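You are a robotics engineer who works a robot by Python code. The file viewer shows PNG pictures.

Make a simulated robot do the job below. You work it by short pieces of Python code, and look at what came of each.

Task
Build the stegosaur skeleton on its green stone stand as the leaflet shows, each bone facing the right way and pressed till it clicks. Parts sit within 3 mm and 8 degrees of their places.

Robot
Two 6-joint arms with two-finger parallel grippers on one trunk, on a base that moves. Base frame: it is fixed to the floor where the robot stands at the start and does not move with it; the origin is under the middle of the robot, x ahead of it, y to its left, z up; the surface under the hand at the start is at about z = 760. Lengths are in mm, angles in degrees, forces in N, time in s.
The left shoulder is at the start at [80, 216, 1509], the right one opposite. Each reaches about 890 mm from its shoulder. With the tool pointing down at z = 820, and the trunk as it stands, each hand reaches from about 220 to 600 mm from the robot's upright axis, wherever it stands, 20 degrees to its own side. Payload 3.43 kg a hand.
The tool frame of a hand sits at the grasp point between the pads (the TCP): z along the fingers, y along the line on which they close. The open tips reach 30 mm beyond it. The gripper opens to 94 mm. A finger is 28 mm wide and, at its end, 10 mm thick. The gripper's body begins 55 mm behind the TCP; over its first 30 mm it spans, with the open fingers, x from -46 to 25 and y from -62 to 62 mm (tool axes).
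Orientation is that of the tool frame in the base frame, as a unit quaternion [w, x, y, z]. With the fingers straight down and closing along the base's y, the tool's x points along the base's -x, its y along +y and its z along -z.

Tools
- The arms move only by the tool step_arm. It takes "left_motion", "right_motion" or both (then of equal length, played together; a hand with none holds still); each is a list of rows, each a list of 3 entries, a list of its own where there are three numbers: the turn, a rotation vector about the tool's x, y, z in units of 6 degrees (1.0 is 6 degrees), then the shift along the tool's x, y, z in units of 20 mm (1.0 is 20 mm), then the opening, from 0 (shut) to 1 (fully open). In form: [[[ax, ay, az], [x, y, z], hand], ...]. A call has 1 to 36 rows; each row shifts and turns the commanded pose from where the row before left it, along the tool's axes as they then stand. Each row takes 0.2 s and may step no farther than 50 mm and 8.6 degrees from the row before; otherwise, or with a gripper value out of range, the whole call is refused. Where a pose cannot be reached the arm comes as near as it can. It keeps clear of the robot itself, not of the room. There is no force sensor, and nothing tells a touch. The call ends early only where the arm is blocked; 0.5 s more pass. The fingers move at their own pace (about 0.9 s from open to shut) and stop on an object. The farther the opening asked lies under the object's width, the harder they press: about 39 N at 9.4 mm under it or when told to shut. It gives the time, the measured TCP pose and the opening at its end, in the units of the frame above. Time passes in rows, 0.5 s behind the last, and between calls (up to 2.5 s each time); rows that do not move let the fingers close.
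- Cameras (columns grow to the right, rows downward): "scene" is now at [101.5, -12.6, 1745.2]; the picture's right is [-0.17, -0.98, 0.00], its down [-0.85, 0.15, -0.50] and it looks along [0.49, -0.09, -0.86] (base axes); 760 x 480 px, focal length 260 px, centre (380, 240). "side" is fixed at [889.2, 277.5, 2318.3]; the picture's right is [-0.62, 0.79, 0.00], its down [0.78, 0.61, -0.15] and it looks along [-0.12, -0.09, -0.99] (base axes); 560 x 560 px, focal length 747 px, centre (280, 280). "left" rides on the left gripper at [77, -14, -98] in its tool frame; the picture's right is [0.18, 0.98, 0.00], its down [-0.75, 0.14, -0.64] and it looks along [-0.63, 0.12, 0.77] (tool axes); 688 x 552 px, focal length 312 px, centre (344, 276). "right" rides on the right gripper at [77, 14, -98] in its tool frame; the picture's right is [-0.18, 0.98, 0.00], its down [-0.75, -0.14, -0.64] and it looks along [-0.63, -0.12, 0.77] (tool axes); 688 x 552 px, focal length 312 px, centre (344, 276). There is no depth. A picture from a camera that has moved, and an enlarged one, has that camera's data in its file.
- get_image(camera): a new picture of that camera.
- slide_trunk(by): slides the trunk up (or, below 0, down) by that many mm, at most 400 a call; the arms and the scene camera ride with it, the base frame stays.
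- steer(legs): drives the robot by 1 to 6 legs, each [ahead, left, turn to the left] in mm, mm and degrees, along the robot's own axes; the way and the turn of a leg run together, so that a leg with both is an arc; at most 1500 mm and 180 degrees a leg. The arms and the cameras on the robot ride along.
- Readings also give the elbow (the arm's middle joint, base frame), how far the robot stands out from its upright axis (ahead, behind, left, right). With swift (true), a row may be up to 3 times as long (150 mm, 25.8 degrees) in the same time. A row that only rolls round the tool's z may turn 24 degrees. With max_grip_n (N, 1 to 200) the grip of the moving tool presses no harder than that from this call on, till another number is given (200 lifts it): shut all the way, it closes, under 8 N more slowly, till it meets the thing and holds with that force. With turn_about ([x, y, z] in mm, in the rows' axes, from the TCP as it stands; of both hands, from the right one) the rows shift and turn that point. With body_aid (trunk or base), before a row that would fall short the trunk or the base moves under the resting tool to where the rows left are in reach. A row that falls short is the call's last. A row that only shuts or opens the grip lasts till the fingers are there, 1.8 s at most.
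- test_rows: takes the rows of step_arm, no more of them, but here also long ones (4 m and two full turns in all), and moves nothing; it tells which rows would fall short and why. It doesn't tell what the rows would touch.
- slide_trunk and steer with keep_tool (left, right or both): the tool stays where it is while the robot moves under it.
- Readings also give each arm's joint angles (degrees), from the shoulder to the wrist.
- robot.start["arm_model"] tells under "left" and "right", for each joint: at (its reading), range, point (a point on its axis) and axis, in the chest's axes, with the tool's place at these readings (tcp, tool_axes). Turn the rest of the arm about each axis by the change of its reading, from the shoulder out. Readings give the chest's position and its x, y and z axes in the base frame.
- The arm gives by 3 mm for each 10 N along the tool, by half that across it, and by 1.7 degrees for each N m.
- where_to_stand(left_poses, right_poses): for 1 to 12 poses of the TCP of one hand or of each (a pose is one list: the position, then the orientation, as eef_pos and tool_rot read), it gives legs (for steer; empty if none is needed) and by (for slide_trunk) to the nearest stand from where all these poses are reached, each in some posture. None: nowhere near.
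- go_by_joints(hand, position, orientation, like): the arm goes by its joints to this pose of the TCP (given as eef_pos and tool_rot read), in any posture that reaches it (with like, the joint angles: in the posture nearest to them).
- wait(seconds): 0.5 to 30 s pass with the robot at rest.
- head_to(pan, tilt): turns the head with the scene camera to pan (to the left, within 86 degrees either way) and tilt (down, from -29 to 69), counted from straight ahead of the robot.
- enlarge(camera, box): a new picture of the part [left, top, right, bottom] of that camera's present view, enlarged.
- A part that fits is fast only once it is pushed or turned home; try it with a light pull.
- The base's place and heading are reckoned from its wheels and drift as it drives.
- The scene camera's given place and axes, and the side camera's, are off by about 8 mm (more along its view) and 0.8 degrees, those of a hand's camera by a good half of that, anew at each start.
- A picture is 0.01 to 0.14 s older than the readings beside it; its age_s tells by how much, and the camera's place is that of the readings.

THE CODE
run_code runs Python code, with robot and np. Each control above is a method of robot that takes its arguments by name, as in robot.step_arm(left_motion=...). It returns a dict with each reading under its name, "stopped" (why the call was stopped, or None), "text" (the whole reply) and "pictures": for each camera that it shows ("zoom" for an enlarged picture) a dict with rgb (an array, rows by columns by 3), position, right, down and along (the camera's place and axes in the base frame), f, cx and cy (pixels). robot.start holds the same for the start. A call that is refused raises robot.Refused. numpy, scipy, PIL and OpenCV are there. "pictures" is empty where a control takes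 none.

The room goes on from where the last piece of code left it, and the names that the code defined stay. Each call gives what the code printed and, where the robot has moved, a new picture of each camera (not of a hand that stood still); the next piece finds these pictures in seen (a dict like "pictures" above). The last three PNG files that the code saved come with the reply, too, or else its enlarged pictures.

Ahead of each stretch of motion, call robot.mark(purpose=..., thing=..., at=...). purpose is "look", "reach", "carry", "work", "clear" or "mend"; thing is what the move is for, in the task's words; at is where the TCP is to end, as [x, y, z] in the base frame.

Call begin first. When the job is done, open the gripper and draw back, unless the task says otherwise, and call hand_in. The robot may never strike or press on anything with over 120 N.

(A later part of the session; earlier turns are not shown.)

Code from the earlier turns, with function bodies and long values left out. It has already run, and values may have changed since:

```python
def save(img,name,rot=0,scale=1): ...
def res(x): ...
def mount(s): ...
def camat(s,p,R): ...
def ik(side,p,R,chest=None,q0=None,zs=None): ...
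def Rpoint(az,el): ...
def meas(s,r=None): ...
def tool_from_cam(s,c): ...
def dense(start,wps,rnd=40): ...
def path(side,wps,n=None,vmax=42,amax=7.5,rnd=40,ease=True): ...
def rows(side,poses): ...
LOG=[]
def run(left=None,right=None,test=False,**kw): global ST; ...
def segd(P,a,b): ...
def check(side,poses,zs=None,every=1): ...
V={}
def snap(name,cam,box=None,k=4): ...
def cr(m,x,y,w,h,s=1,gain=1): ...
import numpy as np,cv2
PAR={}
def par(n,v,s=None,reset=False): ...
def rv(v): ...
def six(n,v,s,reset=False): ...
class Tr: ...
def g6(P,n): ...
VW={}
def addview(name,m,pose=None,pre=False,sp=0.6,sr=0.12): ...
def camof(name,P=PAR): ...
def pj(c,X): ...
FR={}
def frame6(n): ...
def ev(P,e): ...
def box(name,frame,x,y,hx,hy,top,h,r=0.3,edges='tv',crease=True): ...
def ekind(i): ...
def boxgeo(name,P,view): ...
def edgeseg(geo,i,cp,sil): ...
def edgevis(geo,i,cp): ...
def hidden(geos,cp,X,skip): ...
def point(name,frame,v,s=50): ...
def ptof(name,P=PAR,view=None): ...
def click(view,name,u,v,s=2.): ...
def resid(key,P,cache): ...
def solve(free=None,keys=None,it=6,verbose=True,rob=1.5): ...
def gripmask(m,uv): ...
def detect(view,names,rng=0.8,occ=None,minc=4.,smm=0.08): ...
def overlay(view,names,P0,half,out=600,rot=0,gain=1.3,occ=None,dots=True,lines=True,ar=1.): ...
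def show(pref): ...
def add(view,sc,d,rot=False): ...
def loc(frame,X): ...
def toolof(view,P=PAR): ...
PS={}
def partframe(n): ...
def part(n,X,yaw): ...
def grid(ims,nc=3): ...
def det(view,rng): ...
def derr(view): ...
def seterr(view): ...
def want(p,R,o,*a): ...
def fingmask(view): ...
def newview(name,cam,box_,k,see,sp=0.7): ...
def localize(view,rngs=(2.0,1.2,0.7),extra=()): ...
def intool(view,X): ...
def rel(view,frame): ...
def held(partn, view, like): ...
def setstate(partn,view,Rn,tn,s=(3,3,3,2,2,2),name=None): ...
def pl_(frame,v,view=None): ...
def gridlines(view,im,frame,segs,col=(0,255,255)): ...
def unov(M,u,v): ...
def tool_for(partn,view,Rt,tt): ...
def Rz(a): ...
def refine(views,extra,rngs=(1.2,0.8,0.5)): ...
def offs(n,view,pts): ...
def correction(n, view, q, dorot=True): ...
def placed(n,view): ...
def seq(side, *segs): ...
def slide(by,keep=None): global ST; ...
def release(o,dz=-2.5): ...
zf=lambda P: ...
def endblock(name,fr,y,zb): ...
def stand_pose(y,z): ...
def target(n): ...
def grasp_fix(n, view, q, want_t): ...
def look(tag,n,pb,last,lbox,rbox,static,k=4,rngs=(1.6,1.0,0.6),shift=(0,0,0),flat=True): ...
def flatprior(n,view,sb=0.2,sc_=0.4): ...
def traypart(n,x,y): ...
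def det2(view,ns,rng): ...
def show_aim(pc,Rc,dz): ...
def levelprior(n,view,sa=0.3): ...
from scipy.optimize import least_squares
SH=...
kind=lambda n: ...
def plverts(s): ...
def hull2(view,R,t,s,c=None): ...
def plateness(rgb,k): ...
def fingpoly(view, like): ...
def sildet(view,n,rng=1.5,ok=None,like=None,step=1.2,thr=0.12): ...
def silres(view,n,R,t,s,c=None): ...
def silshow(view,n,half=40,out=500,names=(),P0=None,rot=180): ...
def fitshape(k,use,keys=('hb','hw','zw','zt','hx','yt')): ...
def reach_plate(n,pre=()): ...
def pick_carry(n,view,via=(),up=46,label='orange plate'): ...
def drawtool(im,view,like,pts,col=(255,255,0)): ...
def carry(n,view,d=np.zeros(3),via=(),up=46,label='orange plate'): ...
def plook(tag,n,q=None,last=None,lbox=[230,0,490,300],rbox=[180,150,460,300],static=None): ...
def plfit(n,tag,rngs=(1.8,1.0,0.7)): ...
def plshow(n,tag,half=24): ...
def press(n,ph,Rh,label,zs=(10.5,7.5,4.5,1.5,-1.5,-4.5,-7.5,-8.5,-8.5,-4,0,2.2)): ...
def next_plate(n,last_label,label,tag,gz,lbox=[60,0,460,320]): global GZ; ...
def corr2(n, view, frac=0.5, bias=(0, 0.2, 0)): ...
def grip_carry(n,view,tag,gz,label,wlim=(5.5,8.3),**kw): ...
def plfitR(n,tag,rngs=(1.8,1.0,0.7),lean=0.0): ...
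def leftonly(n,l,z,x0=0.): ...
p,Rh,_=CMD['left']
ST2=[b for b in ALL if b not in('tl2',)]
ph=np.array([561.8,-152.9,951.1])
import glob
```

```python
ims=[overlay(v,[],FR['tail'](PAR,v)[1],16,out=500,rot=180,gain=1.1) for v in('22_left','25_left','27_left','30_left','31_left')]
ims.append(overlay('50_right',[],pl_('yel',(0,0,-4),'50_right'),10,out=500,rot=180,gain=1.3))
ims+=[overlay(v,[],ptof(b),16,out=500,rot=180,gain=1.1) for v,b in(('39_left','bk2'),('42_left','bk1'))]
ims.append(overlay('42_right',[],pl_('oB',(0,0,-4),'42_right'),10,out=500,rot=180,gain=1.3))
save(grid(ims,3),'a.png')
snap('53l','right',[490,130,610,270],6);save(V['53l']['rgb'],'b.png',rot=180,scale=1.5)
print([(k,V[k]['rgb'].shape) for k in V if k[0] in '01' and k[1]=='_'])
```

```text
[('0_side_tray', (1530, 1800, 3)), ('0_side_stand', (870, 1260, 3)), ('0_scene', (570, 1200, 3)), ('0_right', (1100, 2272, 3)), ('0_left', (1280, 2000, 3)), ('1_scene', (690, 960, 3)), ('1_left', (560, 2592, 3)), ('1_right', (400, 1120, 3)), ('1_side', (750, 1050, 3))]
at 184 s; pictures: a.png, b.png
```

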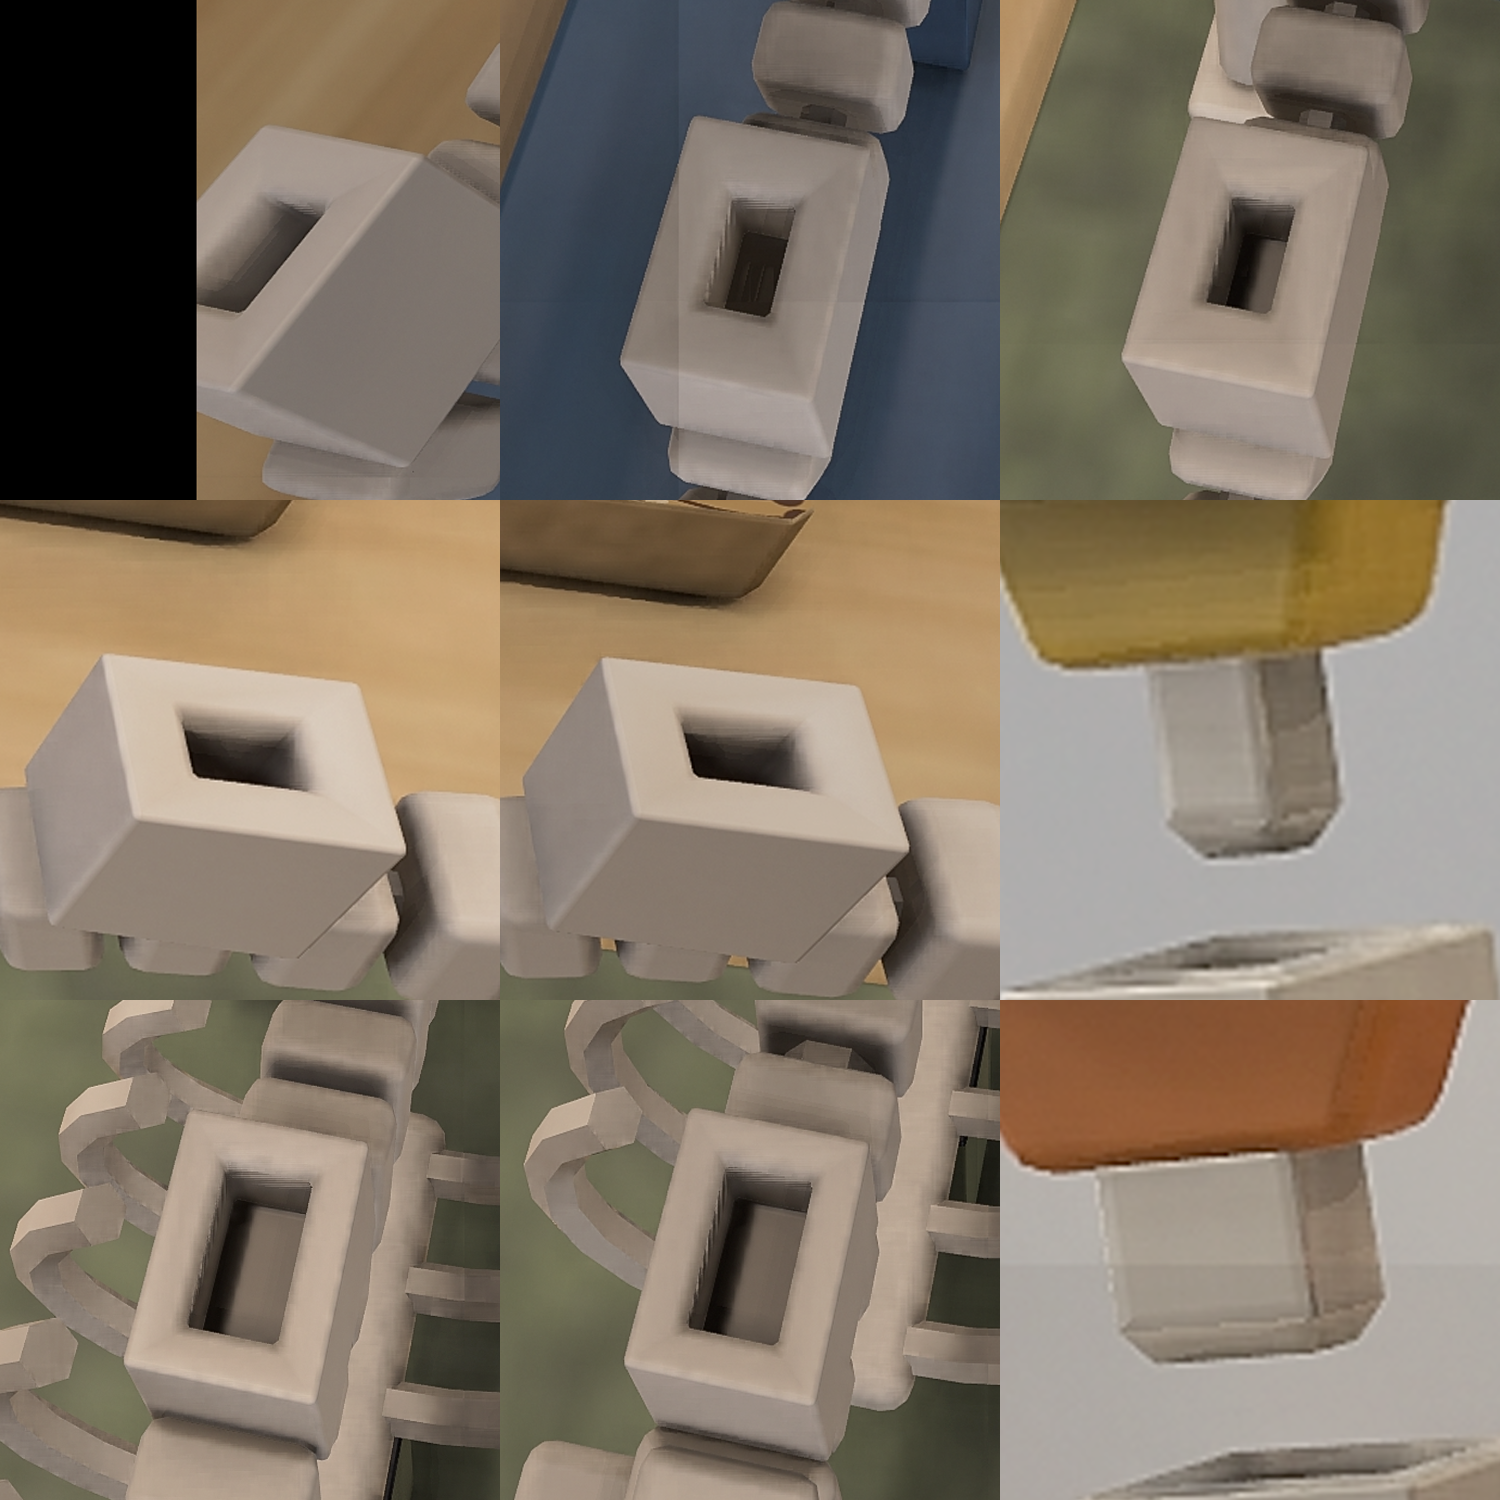

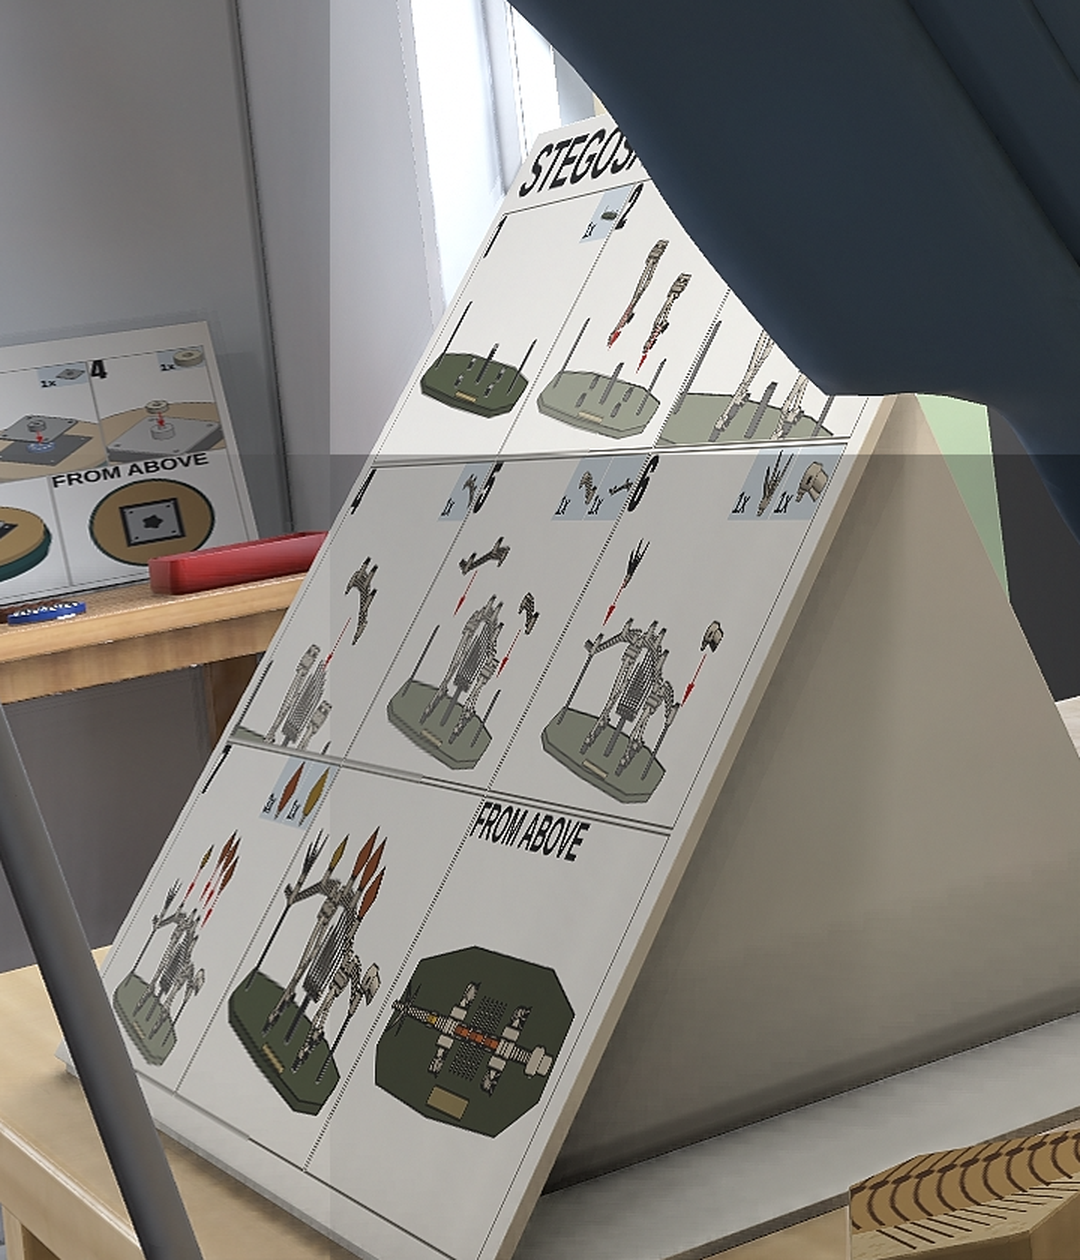

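```python
robot.mark(purpose='mend',thing='yellow plate (lift clear, press home again)',at=(ph+[0,0,10.5]).tolist())
run([(ph+[0,0,z],Rh,0.) for z in(7,18,32,38,34,22,13,10.5)])
def plook2(tag,n,last,static):
    l,rr=tag+'_left',tag+'_right'
    newview(l,'left',[230,0,490,300],6,static);newview(rr,'right',[180,150,460,300],6,static)
    localize(l,rngs=(3.5,2.0,1.2,0.7));localize(rr)
    held(n,l,last);PS[n][rr]=PS[n][l];print('tool-cmd',derr(l))
plook2('54','yel','52_left',ST2);plfitR('yel','54',(2.5,1.2,0.7));print('socket in tool',intool('54_left',ptof('tl1')));plshow('yel','54',18)
```

```text
left: cmd [ 561.8 -152.9  961.6] meas-cmd [-2.1 -1.5  0.6] rot [-0.04  0.16  0.15] w 7.0 q [-29.6, -4.8, 0.0, 109.6, 0.2, -104.8, -24.0]
t 185.7 stopped None chest [214.4, -35.2, 1484.9]
n 24 par 6 med 0.62 >3: 0
n_54_left.x=1.03(0.14)  n_54_left.y=0.88(0.19)  n_54_left.z=-0.05(0.24)  n_54_left.a=-0.22(0.04)  n_54_left.b=-0.08(0.04)  n_54_left.c=-0.12(0.06)
n 114 par 6 med 0.56 >3: 11
n_54_right.x=-0.17(0.22)  n_54_right.y=-0.21(0.11)  n_54_right.z=-0.23(0.34)  n_54_right.a=0.08(0.02)  n_54_right.b=0.03(0.05)  n_54_right.c=0.01(0.03)
tool-cmd (array([-2.47, -1.35, -0.76]), array([-0.22,  0.23, -0.03]))
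pts 54 in tool [-0.53 37.66  0.04]
rot [-0.37  0.2  -0.03]
(0, 0, 0) [-0.59 -0.9  11.7 ]
(0, 0, -7) [-0.61 -0.95 11.7 ]
socket in tool [ 0.46  0.55 49.35]
at 186 s; pictures: scene, left, side, a.png
```

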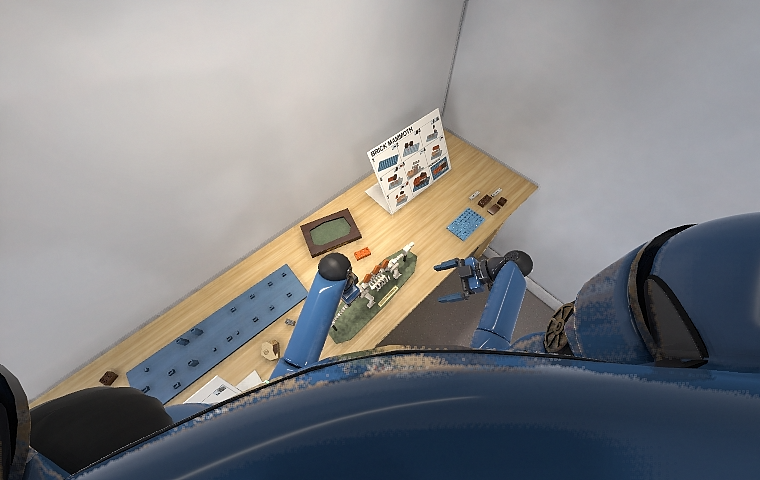

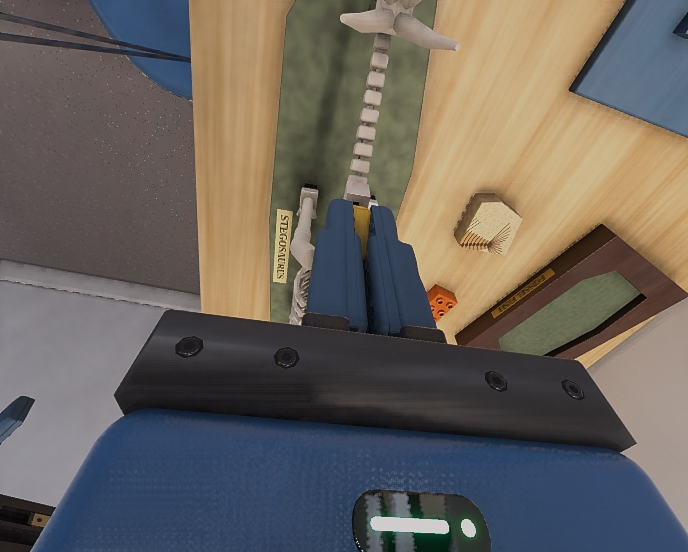

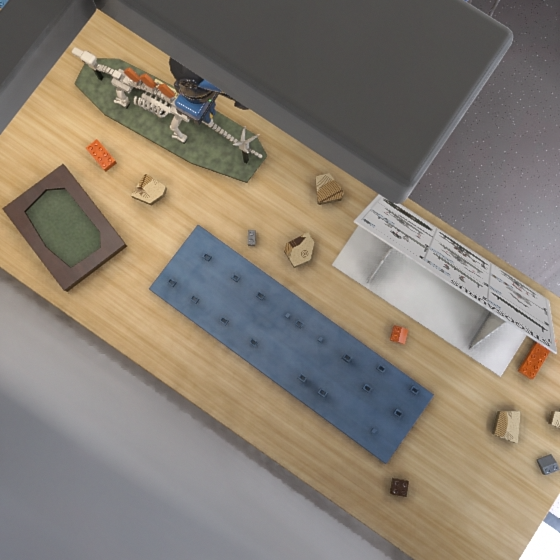

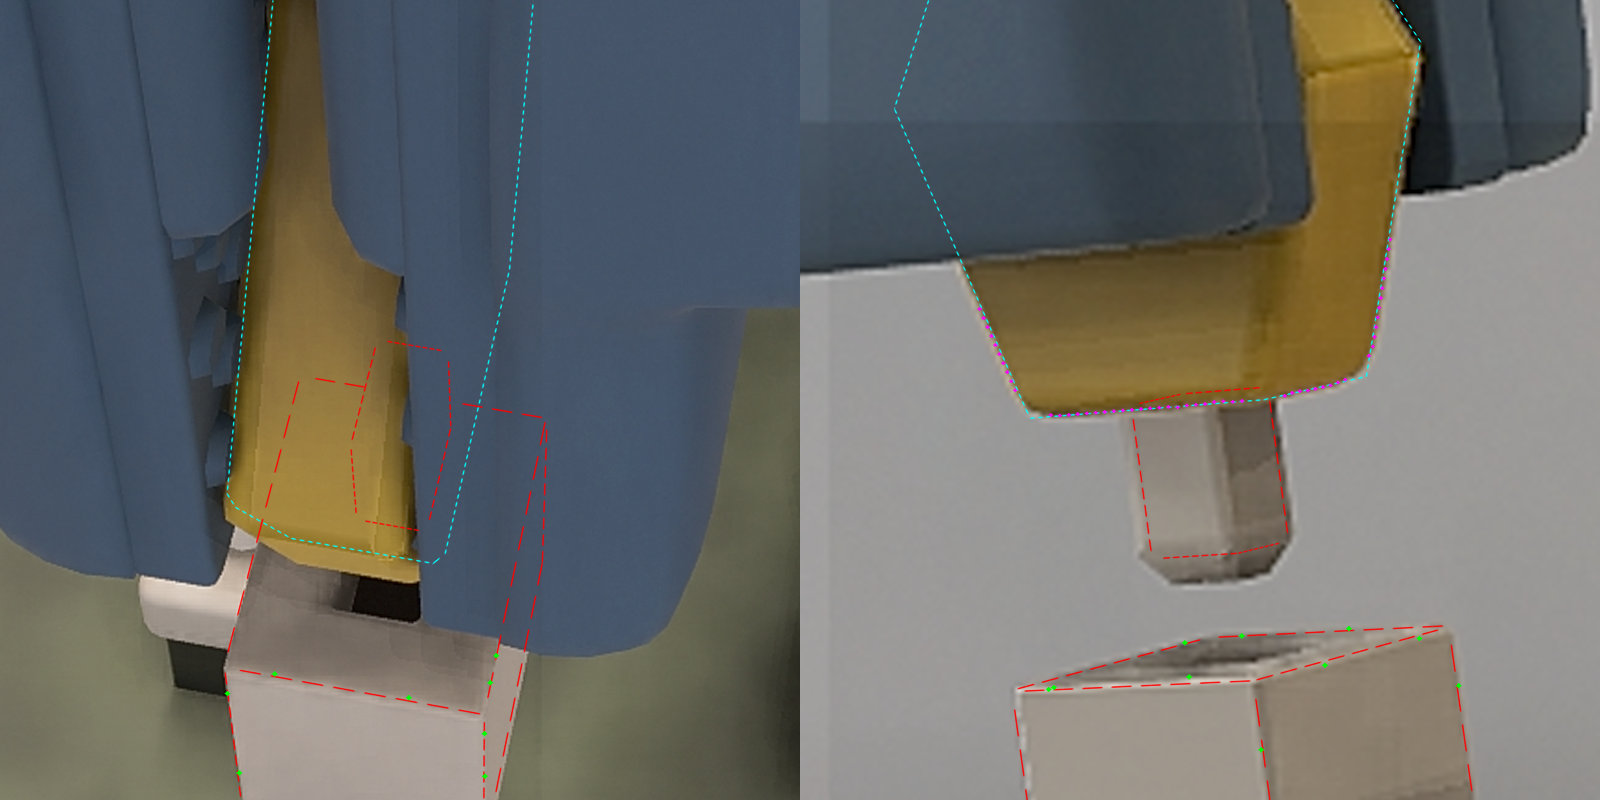

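```python
ph=np.array([562.1,-152.75,950.7])
robot.mark(purpose='work',thing='yellow plate (press home)',at=ph.tolist())
run([(ph+[0,0,z],Rh,0.) for z in(7.5,4.5,1.5,-1.5,-4.5,-7.5,-10)])
plook2('55','yel','54_left',ST2);plfitR('yel','55',(2.5,1.2,0.7));print('socket in tool',intool('55_left',ptof('tl1')));plshow('yel','55',18)
```

```text
left: cmd [ 562.1  -152.75  940.7 ] meas-cmd [-1.8  -2.65  9.3 ] rot [ 0.05 -0.08  0.15] w 7.0 q [-29.5, -4.8, 0.0, 107.4, 0.1, -102.5, -24.1]
t 187.3 stopped None chest [213.9, -32.2, 1485.2]
n 12 par 6 med 0.29 >3: 0
n_55_left.x=-0.43(0.47)  n_55_left.y=0.21(0.37)  n_55_left.z=-0.09(0.63)  n_55_left.a=-0.04(0.04)  n_55_left.b=0.05(0.09)  n_55_left.c=-0.02(0.11)
n 116 par 6 med 0.54 >3: 8
n_55_right.x=-0.68(0.22)  n_55_right.y=-0.90(0.11)  n_55_right.z=-0.05(0.34)  n_55_right.a=-0.02(0.03)  n_55_right.b=-0.05(0.06)  n_55_right.c=-0.13(0.03)
tool-cmd (array([-4.62, -1.96,  8.17]), array([-0.1 , -0.03,  0.03]))
pts 48 in tool [-2.43 36.64 -0.06]
rot [-0.4  -0.07  0.02]
(0, 0, 0) [-2.3  -2.94  0.76]
(0, 0, -7) [-2.29 -2.98  0.76]
socket in tool [ 0.51  2.23 37.38]
at 187 s; pictures: scene, left, side, a.png
```

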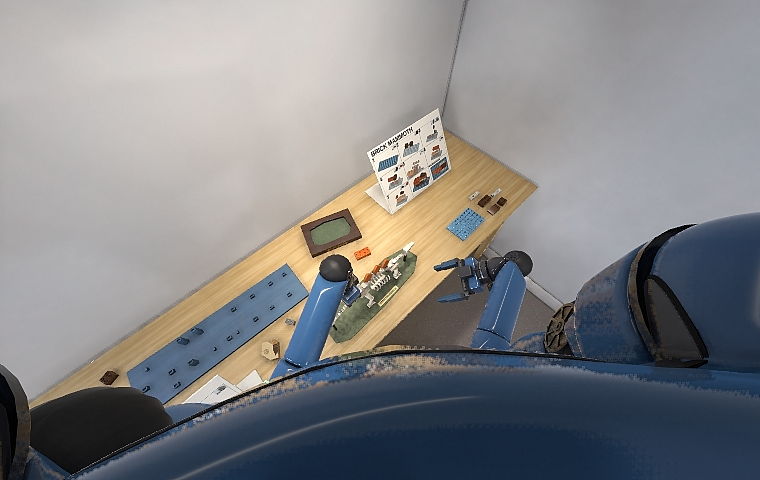

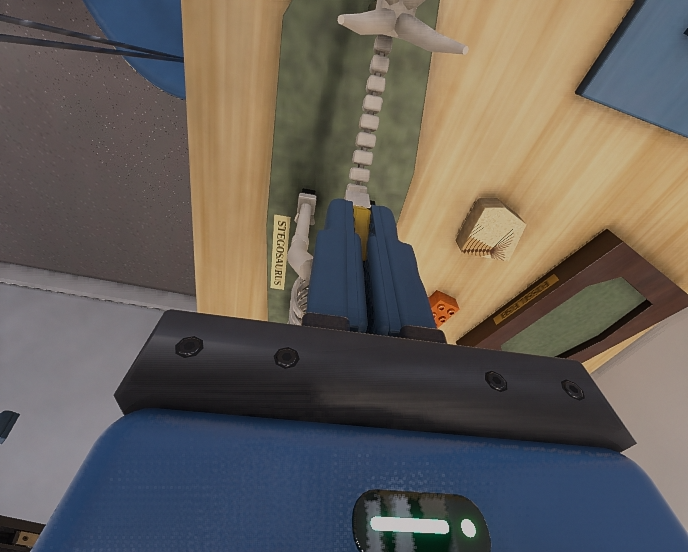

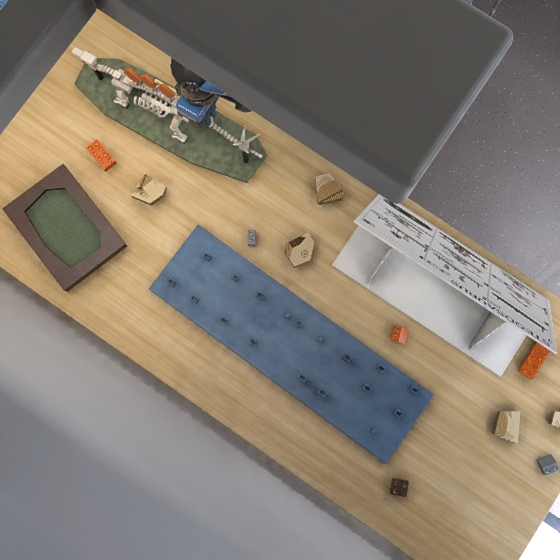

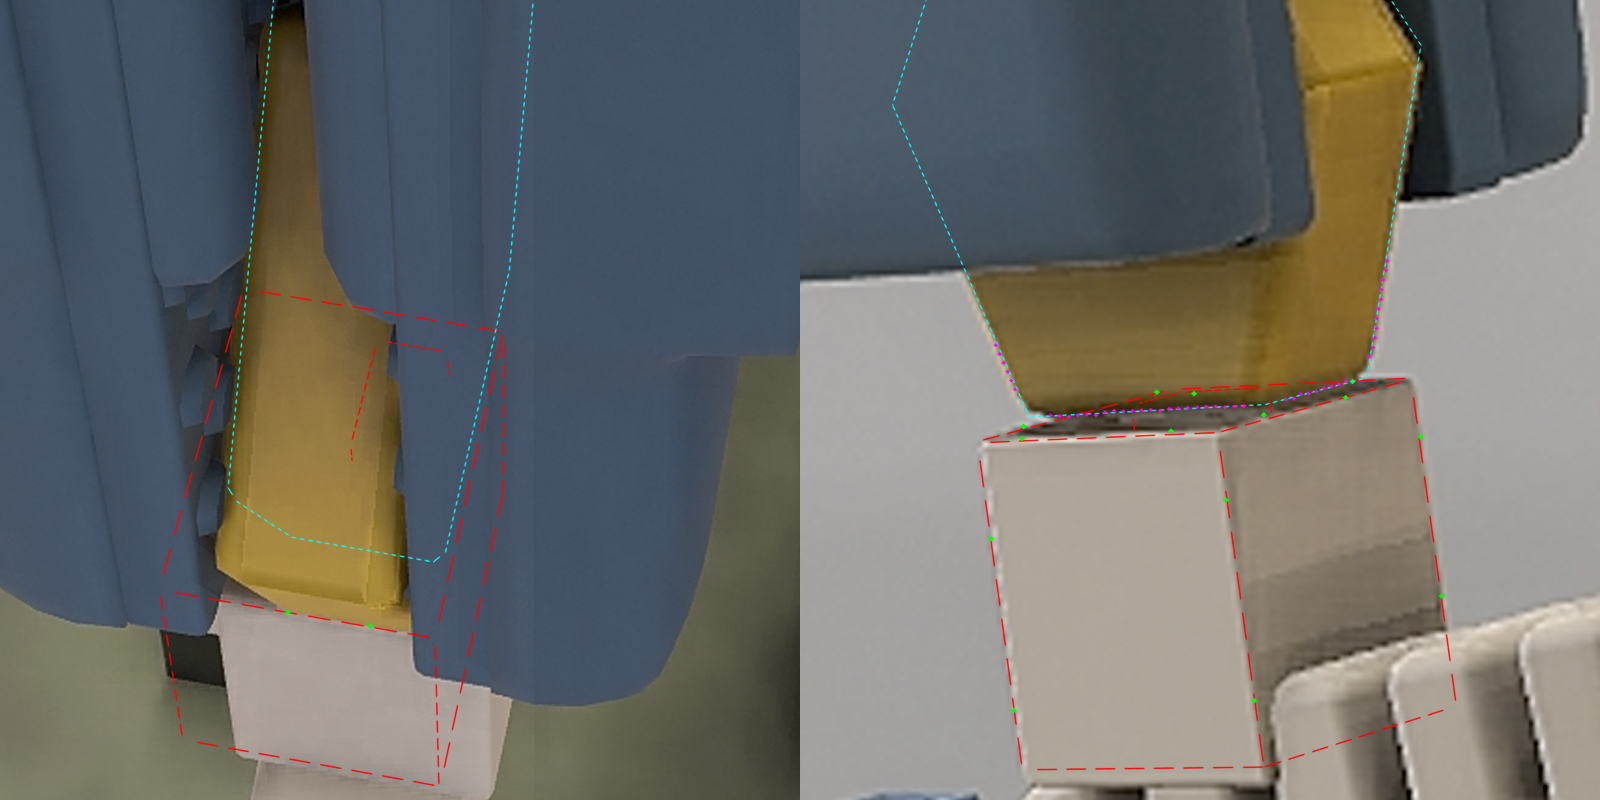

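```python
robot.mark(purpose='work',thing='yellow plate (light pull)',at=(ph+[0,0,2.6]).tolist())
run([(ph+[0,0,z],Rh,0.) for z in(-5,-1.5,1,2.6)])
def gapR(n,view,rngs=(2.5,1.2,0.7),like=None):
    # plate held on its socket's axis: height and lean from the right camera alone
    Rt,tt=target(n);s=SH[kind(n)];x=np.array([0.,1.,0.]);pose=lambda x:(Rt@rv(np.array([x[2],0,0])),tt+Rt@np.array([0,x[0],x[1]]))
    for rng in rngs:
        setstate(n,view,*pose(x));nr=sildet(view,n,rng,ok=(lambda P:P[2]<6) if like else None,step=0.5)
        def f(x):
            R,t=pose(x);sc=V[view]['f']/np.linalg.norm(t-V[view]['position']);return np.r_[silres(view,n,R,t,s)/sc/0.25,x[2]/2]
        x=least_squares(f,x,loss='soft_l1').x
    setstate(n,view,*pose(x));print(n,view,nr,'along, height, lean',x);return x
newview('56_right','right',[180,150,460,300],6,ST2);localize('56_right')
for v in('52_right','53_right','55_right','56_right'): gapR('yel',v,like=True)
save(grid([silshow(v,'yel',18,700,P0=ptof('tl1')) for v in('55_right','56_right')],2),'a.png')
```

```text
left: cmd [ 562.1  -152.75  953.3 ] meas-cmd [-3.3  -1.55  0.1 ] rot [-0.04  0.16  0.15] w 7.0 q [-29.5, -4.9, 0.0, 108.4, 0.2, -103.3, -24.1]
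t 188.6 stopped None chest [215.1, -35.3, 1484.9]
n 92 par 6 med 0.78 >3: 8
n_56_right.x=-0.71(0.26)  n_56_right.y=0.16(0.11)  n_56_right.z=-0.08(0.37)  n_56_right.a=0.29(0.03)  n_56_right.b=-0.15(0.06)  n_56_right.c=-0.14(0.04)
yel 52_right 55 along, height, lean [-0.39  2.99 -0.43]
yel 53_right 55 along, height, lean [-0.7   1.55 -0.43]
yel 55_right 55 along, height, lean [-0.44  0.38 -0.51]
yel 56_right 54 along, height, lean [-0.44  3.35 -0.34]
at 189 s; pictures: scene, left, side, a.png
```

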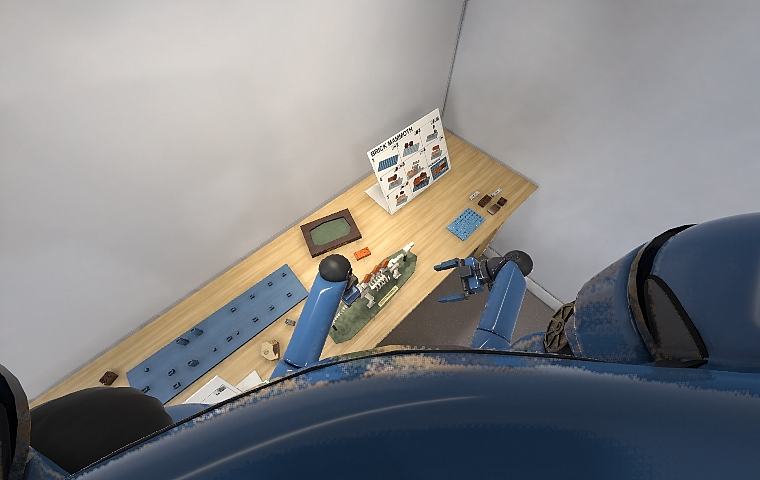

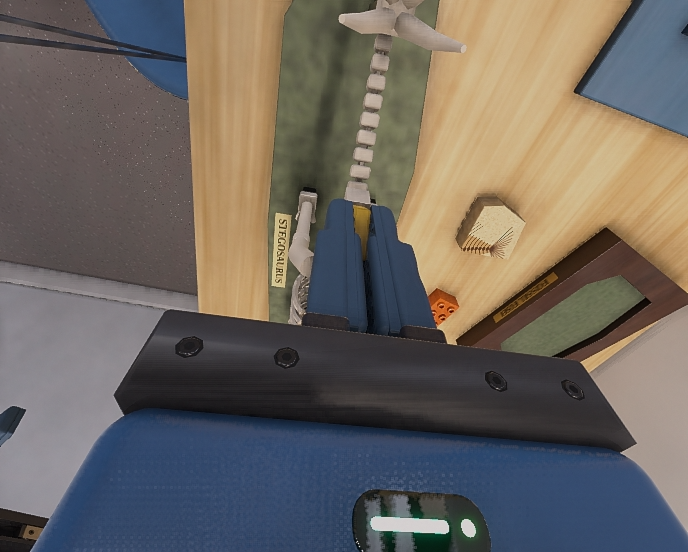

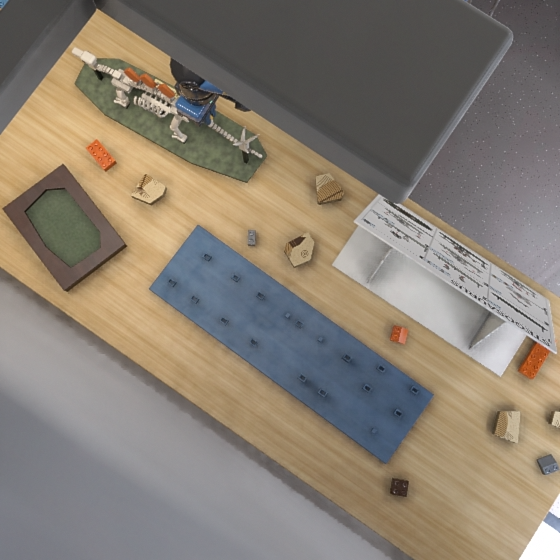

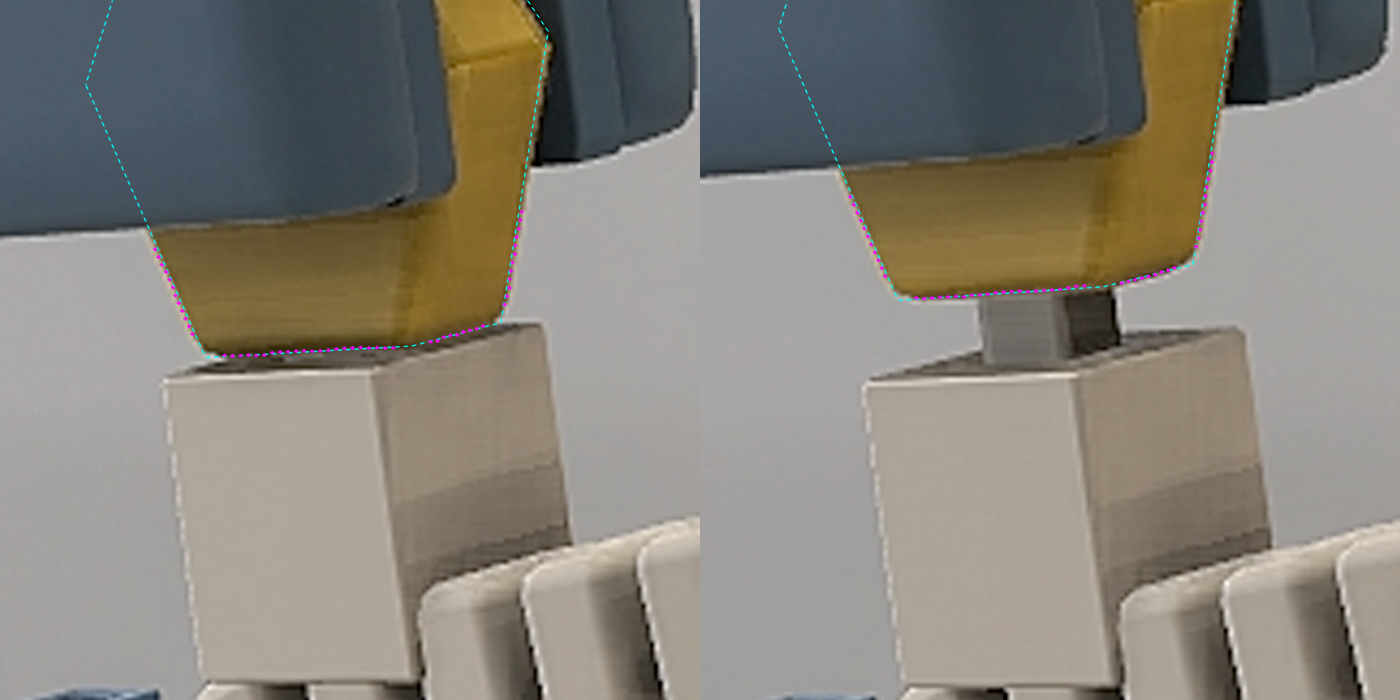

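```python
Rt,tt=target('yel')
for tag in('50','51','52','53','54','55','56'):
    v=tag+'_right';m=V[v];s=SH['y']
    h0={'50':12,'51':10,'54':11.5}.get(tag,1.5);x=np.array([0,h0,0.]);pose=lambda x:(Rt@rv(np.array([x[2],0,0])),tt+Rt@np.array([0,x[0],x[1]]))
    sv=PS['yel'].get(v)
    for rng in(3,1.5,0.8):
        setstate('yel',v,*pose(x));sildet(v,'yel',rng,ok=lambda P:P[2]<6,step=0.5)
        def f(x):
            R,t=pose(x);sc=m['f']/np.linalg.norm(t-m['position']);return np.r_[silres(v,'yel',R,t,s)/sc/0.25,x[2]/2]
        x=least_squares(f,x,loss='soft_l1').x
    t=pose(x)[1];setstate('yel',v,*pose(x));c=camof(v);u=pj(c,t[None])[0]/m['k']+[m['x0'],m['y0']];u0=pj(c,tt[None])[0]/m['k']+[m['x0'],m['y0']]
    dep=(tt-m['position'])@np.array(m['along']);mm=dep/312
    cz=m['cmd']['left'][0][2];st=m['state']
    print(tag,'cmd',round(cz,2),'h',round(x[1],2),'seatcmd',round(cz-x[1]+0.38,2),'| plate px',u,'sock px',u0,'| cmd - plate row(mm)',round(cz-u[1]*mm,2),'| meas z',st['left_eef_pos'][2],st['left_joint angles'],st['chest position'],st['chest axes'][2] if len(st['chest axes'])==3 else '')
```

```text
50 cmd 963.9 h 12.31 seatcmd 951.97 | plate px [391.24 230.76] sock px [391.06 221.47] | cmd - plate row(mm) 651.41 | meas z 962.3 [-29.1, -4.7, 0.0, 109.6, 0.2, -104.9, -24.4] [215.9, -33.7, 1485.3] [0.0003, 0.0002, 1.0]
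51 cmd 961.7 h 10.09 seatcmd 951.99 | plate px [391.78 229.06] sock px [391.08 221.49] | cmd - plate row(mm) 651.38 | meas z 960.3 [-29.5, -4.8, 0.0, 109.4, 0.2, -104.5, -24.1] [215.7, -33.9, 1485.3] [0.0002, 0.0, 1.0]
52 cmd 953.8 h 2.99 seatcmd 951.19 | plate px [391.1 223.5] sock px [391.   221.26] | cmd - plate row(mm) 650.89 | meas z 952.9 [-29.7, -4.9, 0.0, 108.2, 0.1, -103.3, -24.0] [215.4, -33.7, 1485.2] [0.0, 0.0002, 1.0]
53 cmd 953.3 h 1.54 seatcmd 952.14 | plate px [391.44 222.41] sock px [391.66 221.23] | cmd - plate row(mm) 651.98 | meas z 950.2 [-29.7, -4.9, 0.0, 108.0, 0.0, -103.0, -24.0] [216.0, -35.3, 1484.7] [0.0008, -0.0001, 1.0]
54 cmd 961.6 h 11.63 seatcmd 950.35 | plate px [392.27 230.08] sock px [391.24 221.36] | cmd - plate row(mm) 649.85 | meas z 962.2 [-29.6, -4.8, 0.0, 109.6, 0.2, -104.8, -24.0] [214.4, -35.2, 1484.9] [0.0001, -0.0001, 1.0]
55 cmd 940.7 h 0.38 seatcmd 940.7 | plate px [389.76 221.58] sock px [389.95 221.29] | cmd - plate row(mm) 641.02 | meas z 950.0 [-29.5, -4.8, 0.0, 107.4, 0.1, -102.5, -24.1] [213.9, -32.2, 1485.2] [-0.0014, 0.0011, 1.0]
56 cmd 953.3 h 3.34 seatcmd 950.34 | plate px [391.16 223.91] sock px [391.07 221.39] | cmd - plate row(mm) 649.32 | meas z 953.4 [-29.5, -4.9, 0.0, 108.4, 0.2, -103.3, -24.1] [215.1, -35.3, 1484.9] [-0.0003, -0.0001, 1.0]
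at 189 s; pictures: none, as the robot has not moved
```

```python
robot.mark(purpose='mend',thing='yellow plate (lift clear, press home again)',at=(ph+[0,0,11]).tolist())
run([(ph+[0,0,z],Rh,0.) for z in(8,22,38,45,39,24,14,11)])
plook2('57','yel','54_left',ST2);plfitR('yel','57',(2.5,1.2,0.7));print('socket in tool',intool('57_left',ptof('tl1')));plshow('yel','57',18)
def gapR(n,view,h0=1.,rngs=(3,1.5,0.8),low=True):
    Rt,tt=target(n);s=SH[kind(n)];x=np.array([0.,h0,0.]);pose=lambda x:(Rt@rv(np.array([x[2],0,0])),tt+Rt@np.array([0,x[0],x[1]]))
    for rng in rngs:
        setstate(n,view,*pose(x));nr=sildet(view,n,rng,ok=(lambda P:P[2]<6) if low else None,step=0.5)
        def f(x):
            R,t=pose(x);sc=V[view]['f']/np.linalg.norm(t-V[view]['position']);return np.r_[silres(view,n,R,t,s)/sc/0.25,x[2]/2]
        x=least_squares(f,x,loss='soft_l1').x
    setstate(n,view,*pose(x));print(n,view,nr,'along, height, lean',x,'seat cmd',round(V[view]['cmd']['left'][0][2]-x[1]+0.38,2));return x
gapR('yel','57_right',11)
```

```text
left: cmd [ 562.1  -152.75  961.7 ] meas-cmd [-1.6  -1.95  0.7 ] rot [-0.04  0.16  0.15] w 7.0 q [-29.6, -4.6, 0.0, 109.6, 0.2, -104.8, -24.1]
t 190.5 stopped None chest [215.5, -35.2, 1484.9]
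n 14 par 6 med 0.79 >3: 0
n_57_left.x=-0.15(0.48)  n_57_left.y=0.93(0.36)  n_57_left.z=-0.32(0.64)  n_57_left.a=-0.18(0.05)  n_57_left.b=-0.07(0.09)  n_57_left.c=-0.05(0.10)
n 92 par 6 med 0.73 >3: 7
n_57_right.x=-0.71(0.26)  n_57_right.y=0.03(0.11)  n_57_right.z=-0.20(0.37)  n_57_right.a=0.30(0.03)  n_57_right.b=-0.16(0.06)  n_57_right.c=-0.14(0.04)
tool-cmd (array([-4.03, -2.19, -0.49]), array([-0.22,  0.17, -0.09]))
pts 54 in tool [-2.58 37.84  0.11]
rot [-0.32  0.14 -0.09]
(0, 0, 0) [-1.89 -3.47 11.91]
(0, 0, -7) [-1.91 -3.51 11.91]
socket in tool [ 0.98  1.84 49.71]
yel 57_right 54 along, height, lean [-1.43 11.7  -0.19] seat cmd 950.38
at 191 s; pictures: scene, left, side, a.png
```

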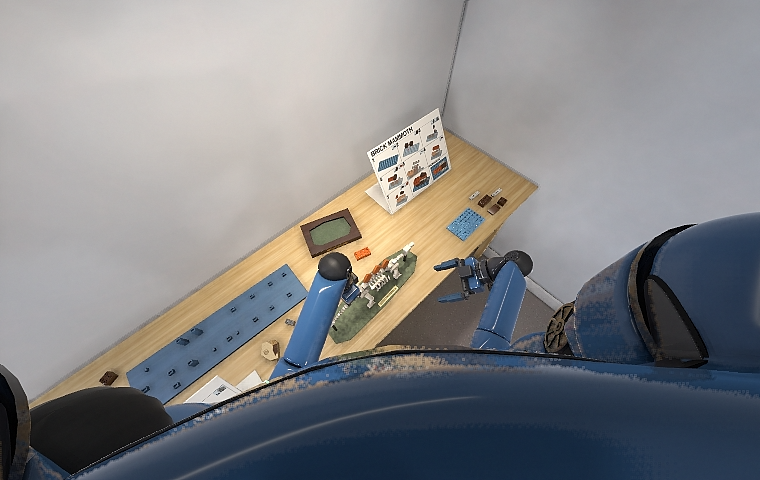

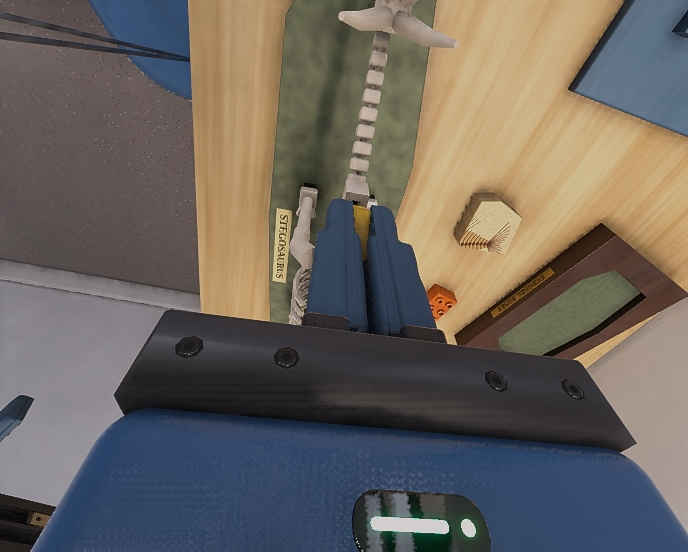

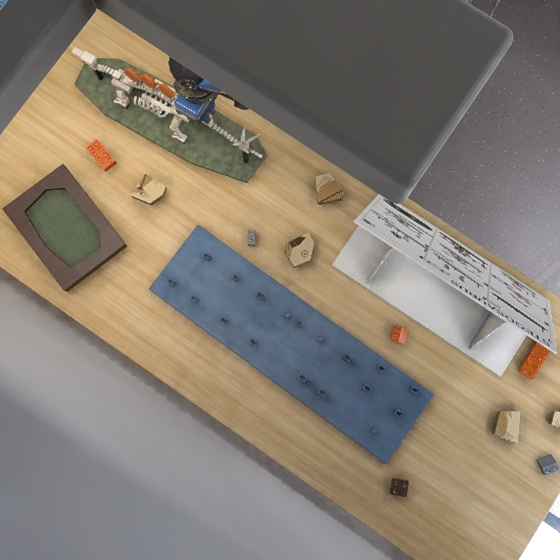

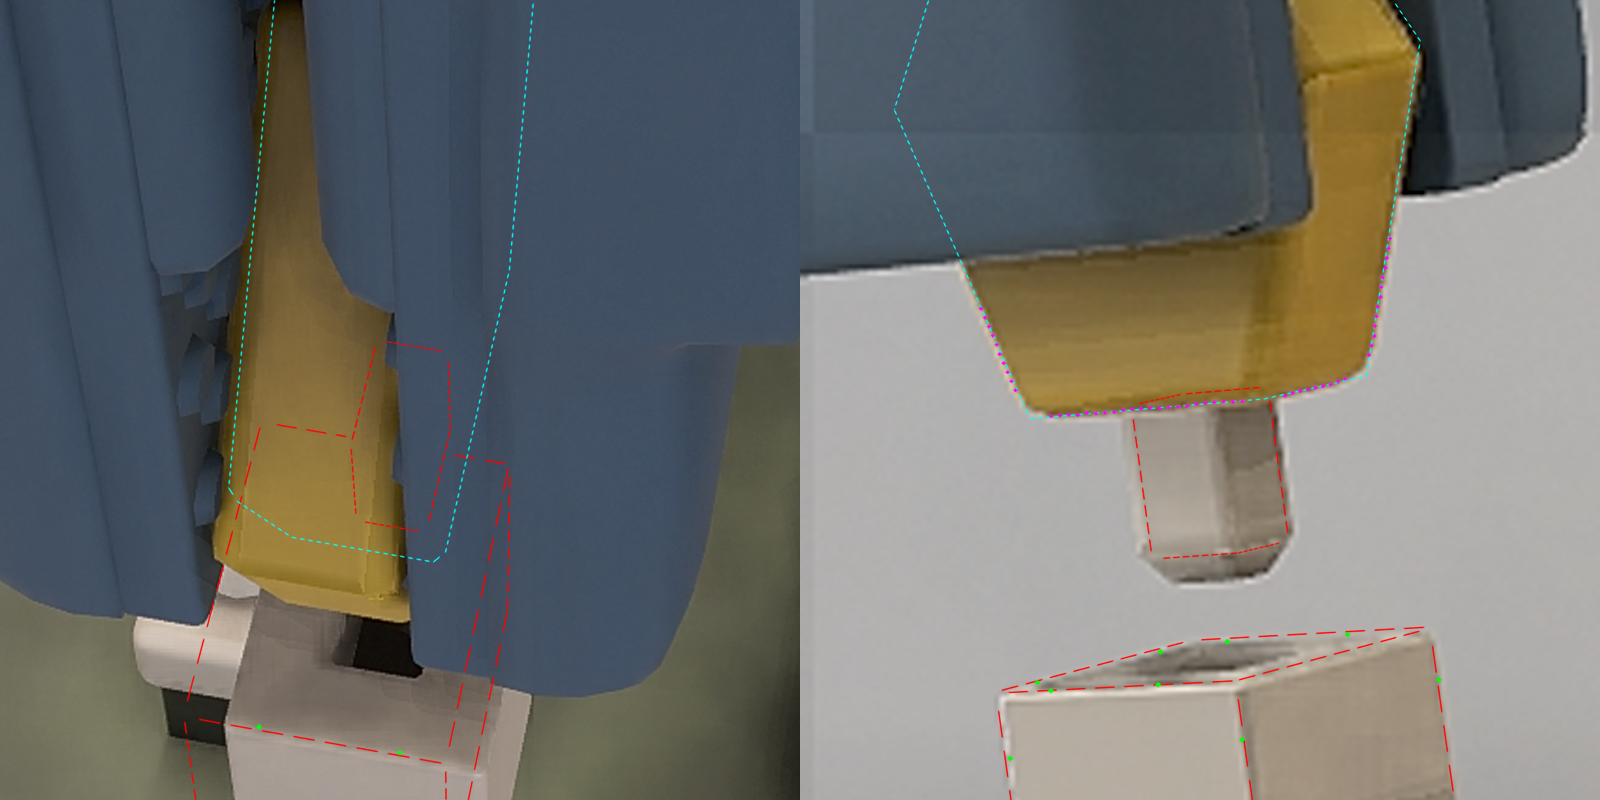

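```python
def reloc(v,dp,rngs=(1.5,1.0,0.7)):
    nm='n_'+VW[v]['pose']
    for a,b in zip('xyz',dp): PAR[nm+'.'+a]+=b
    localize(v,rngs=rngs)
reloc('57_left',(1.9,0.9,0));localize('57_right',rngs=(2,1.2,0.7))
print(derr('57_left'));plfitR('yel','57',(2.5,1.2,0.7));print('socket in tool',intool('57_left',ptof('tl1')))
save(overlay('57_left',ST2,ptof('tl1')+[-10,0,0],35,out=900,rot=180),'b.png')
save(overlay('57_right',ST2,ptof('tl1')+[0,-10,-45],110,out=1500,rot=180),'a.png')
```

```text
n 24 par 6 med 0.58 >3: 0
n_57_left.x=1.72(0.15)  n_57_left.y=1.34(0.20)  n_57_left.z=-0.10(0.24)  n_57_left.a=-0.19(0.04)  n_57_left.b=-0.05(0.04)  n_57_left.c=-0.04(0.06)
n 114 par 6 med 0.56 >3: 12
n_57_right.x=-0.14(0.22)  n_57_right.y=0.20(0.11)  n_57_right.z=1.45(0.34)  n_57_right.a=0.10(0.03)  n_57_right.b=-0.13(0.06)  n_57_right.c=-0.08(0.03)
(array([-2.17, -1.78, -0.27]), array([-0.23,  0.19, -0.07]))
pts 55 in tool [-0.63 37.95  0.03]
rot [-0.4   0.16 -0.08]
(0, 0, 0) [-0.01 -1.38 12.  ]
(0, 0, -7) [-0.03 -1.43 12.  ]
socket in tool [ 0.84 -0.04 49.93]
at 191 s; pictures: b.png, a.png
```

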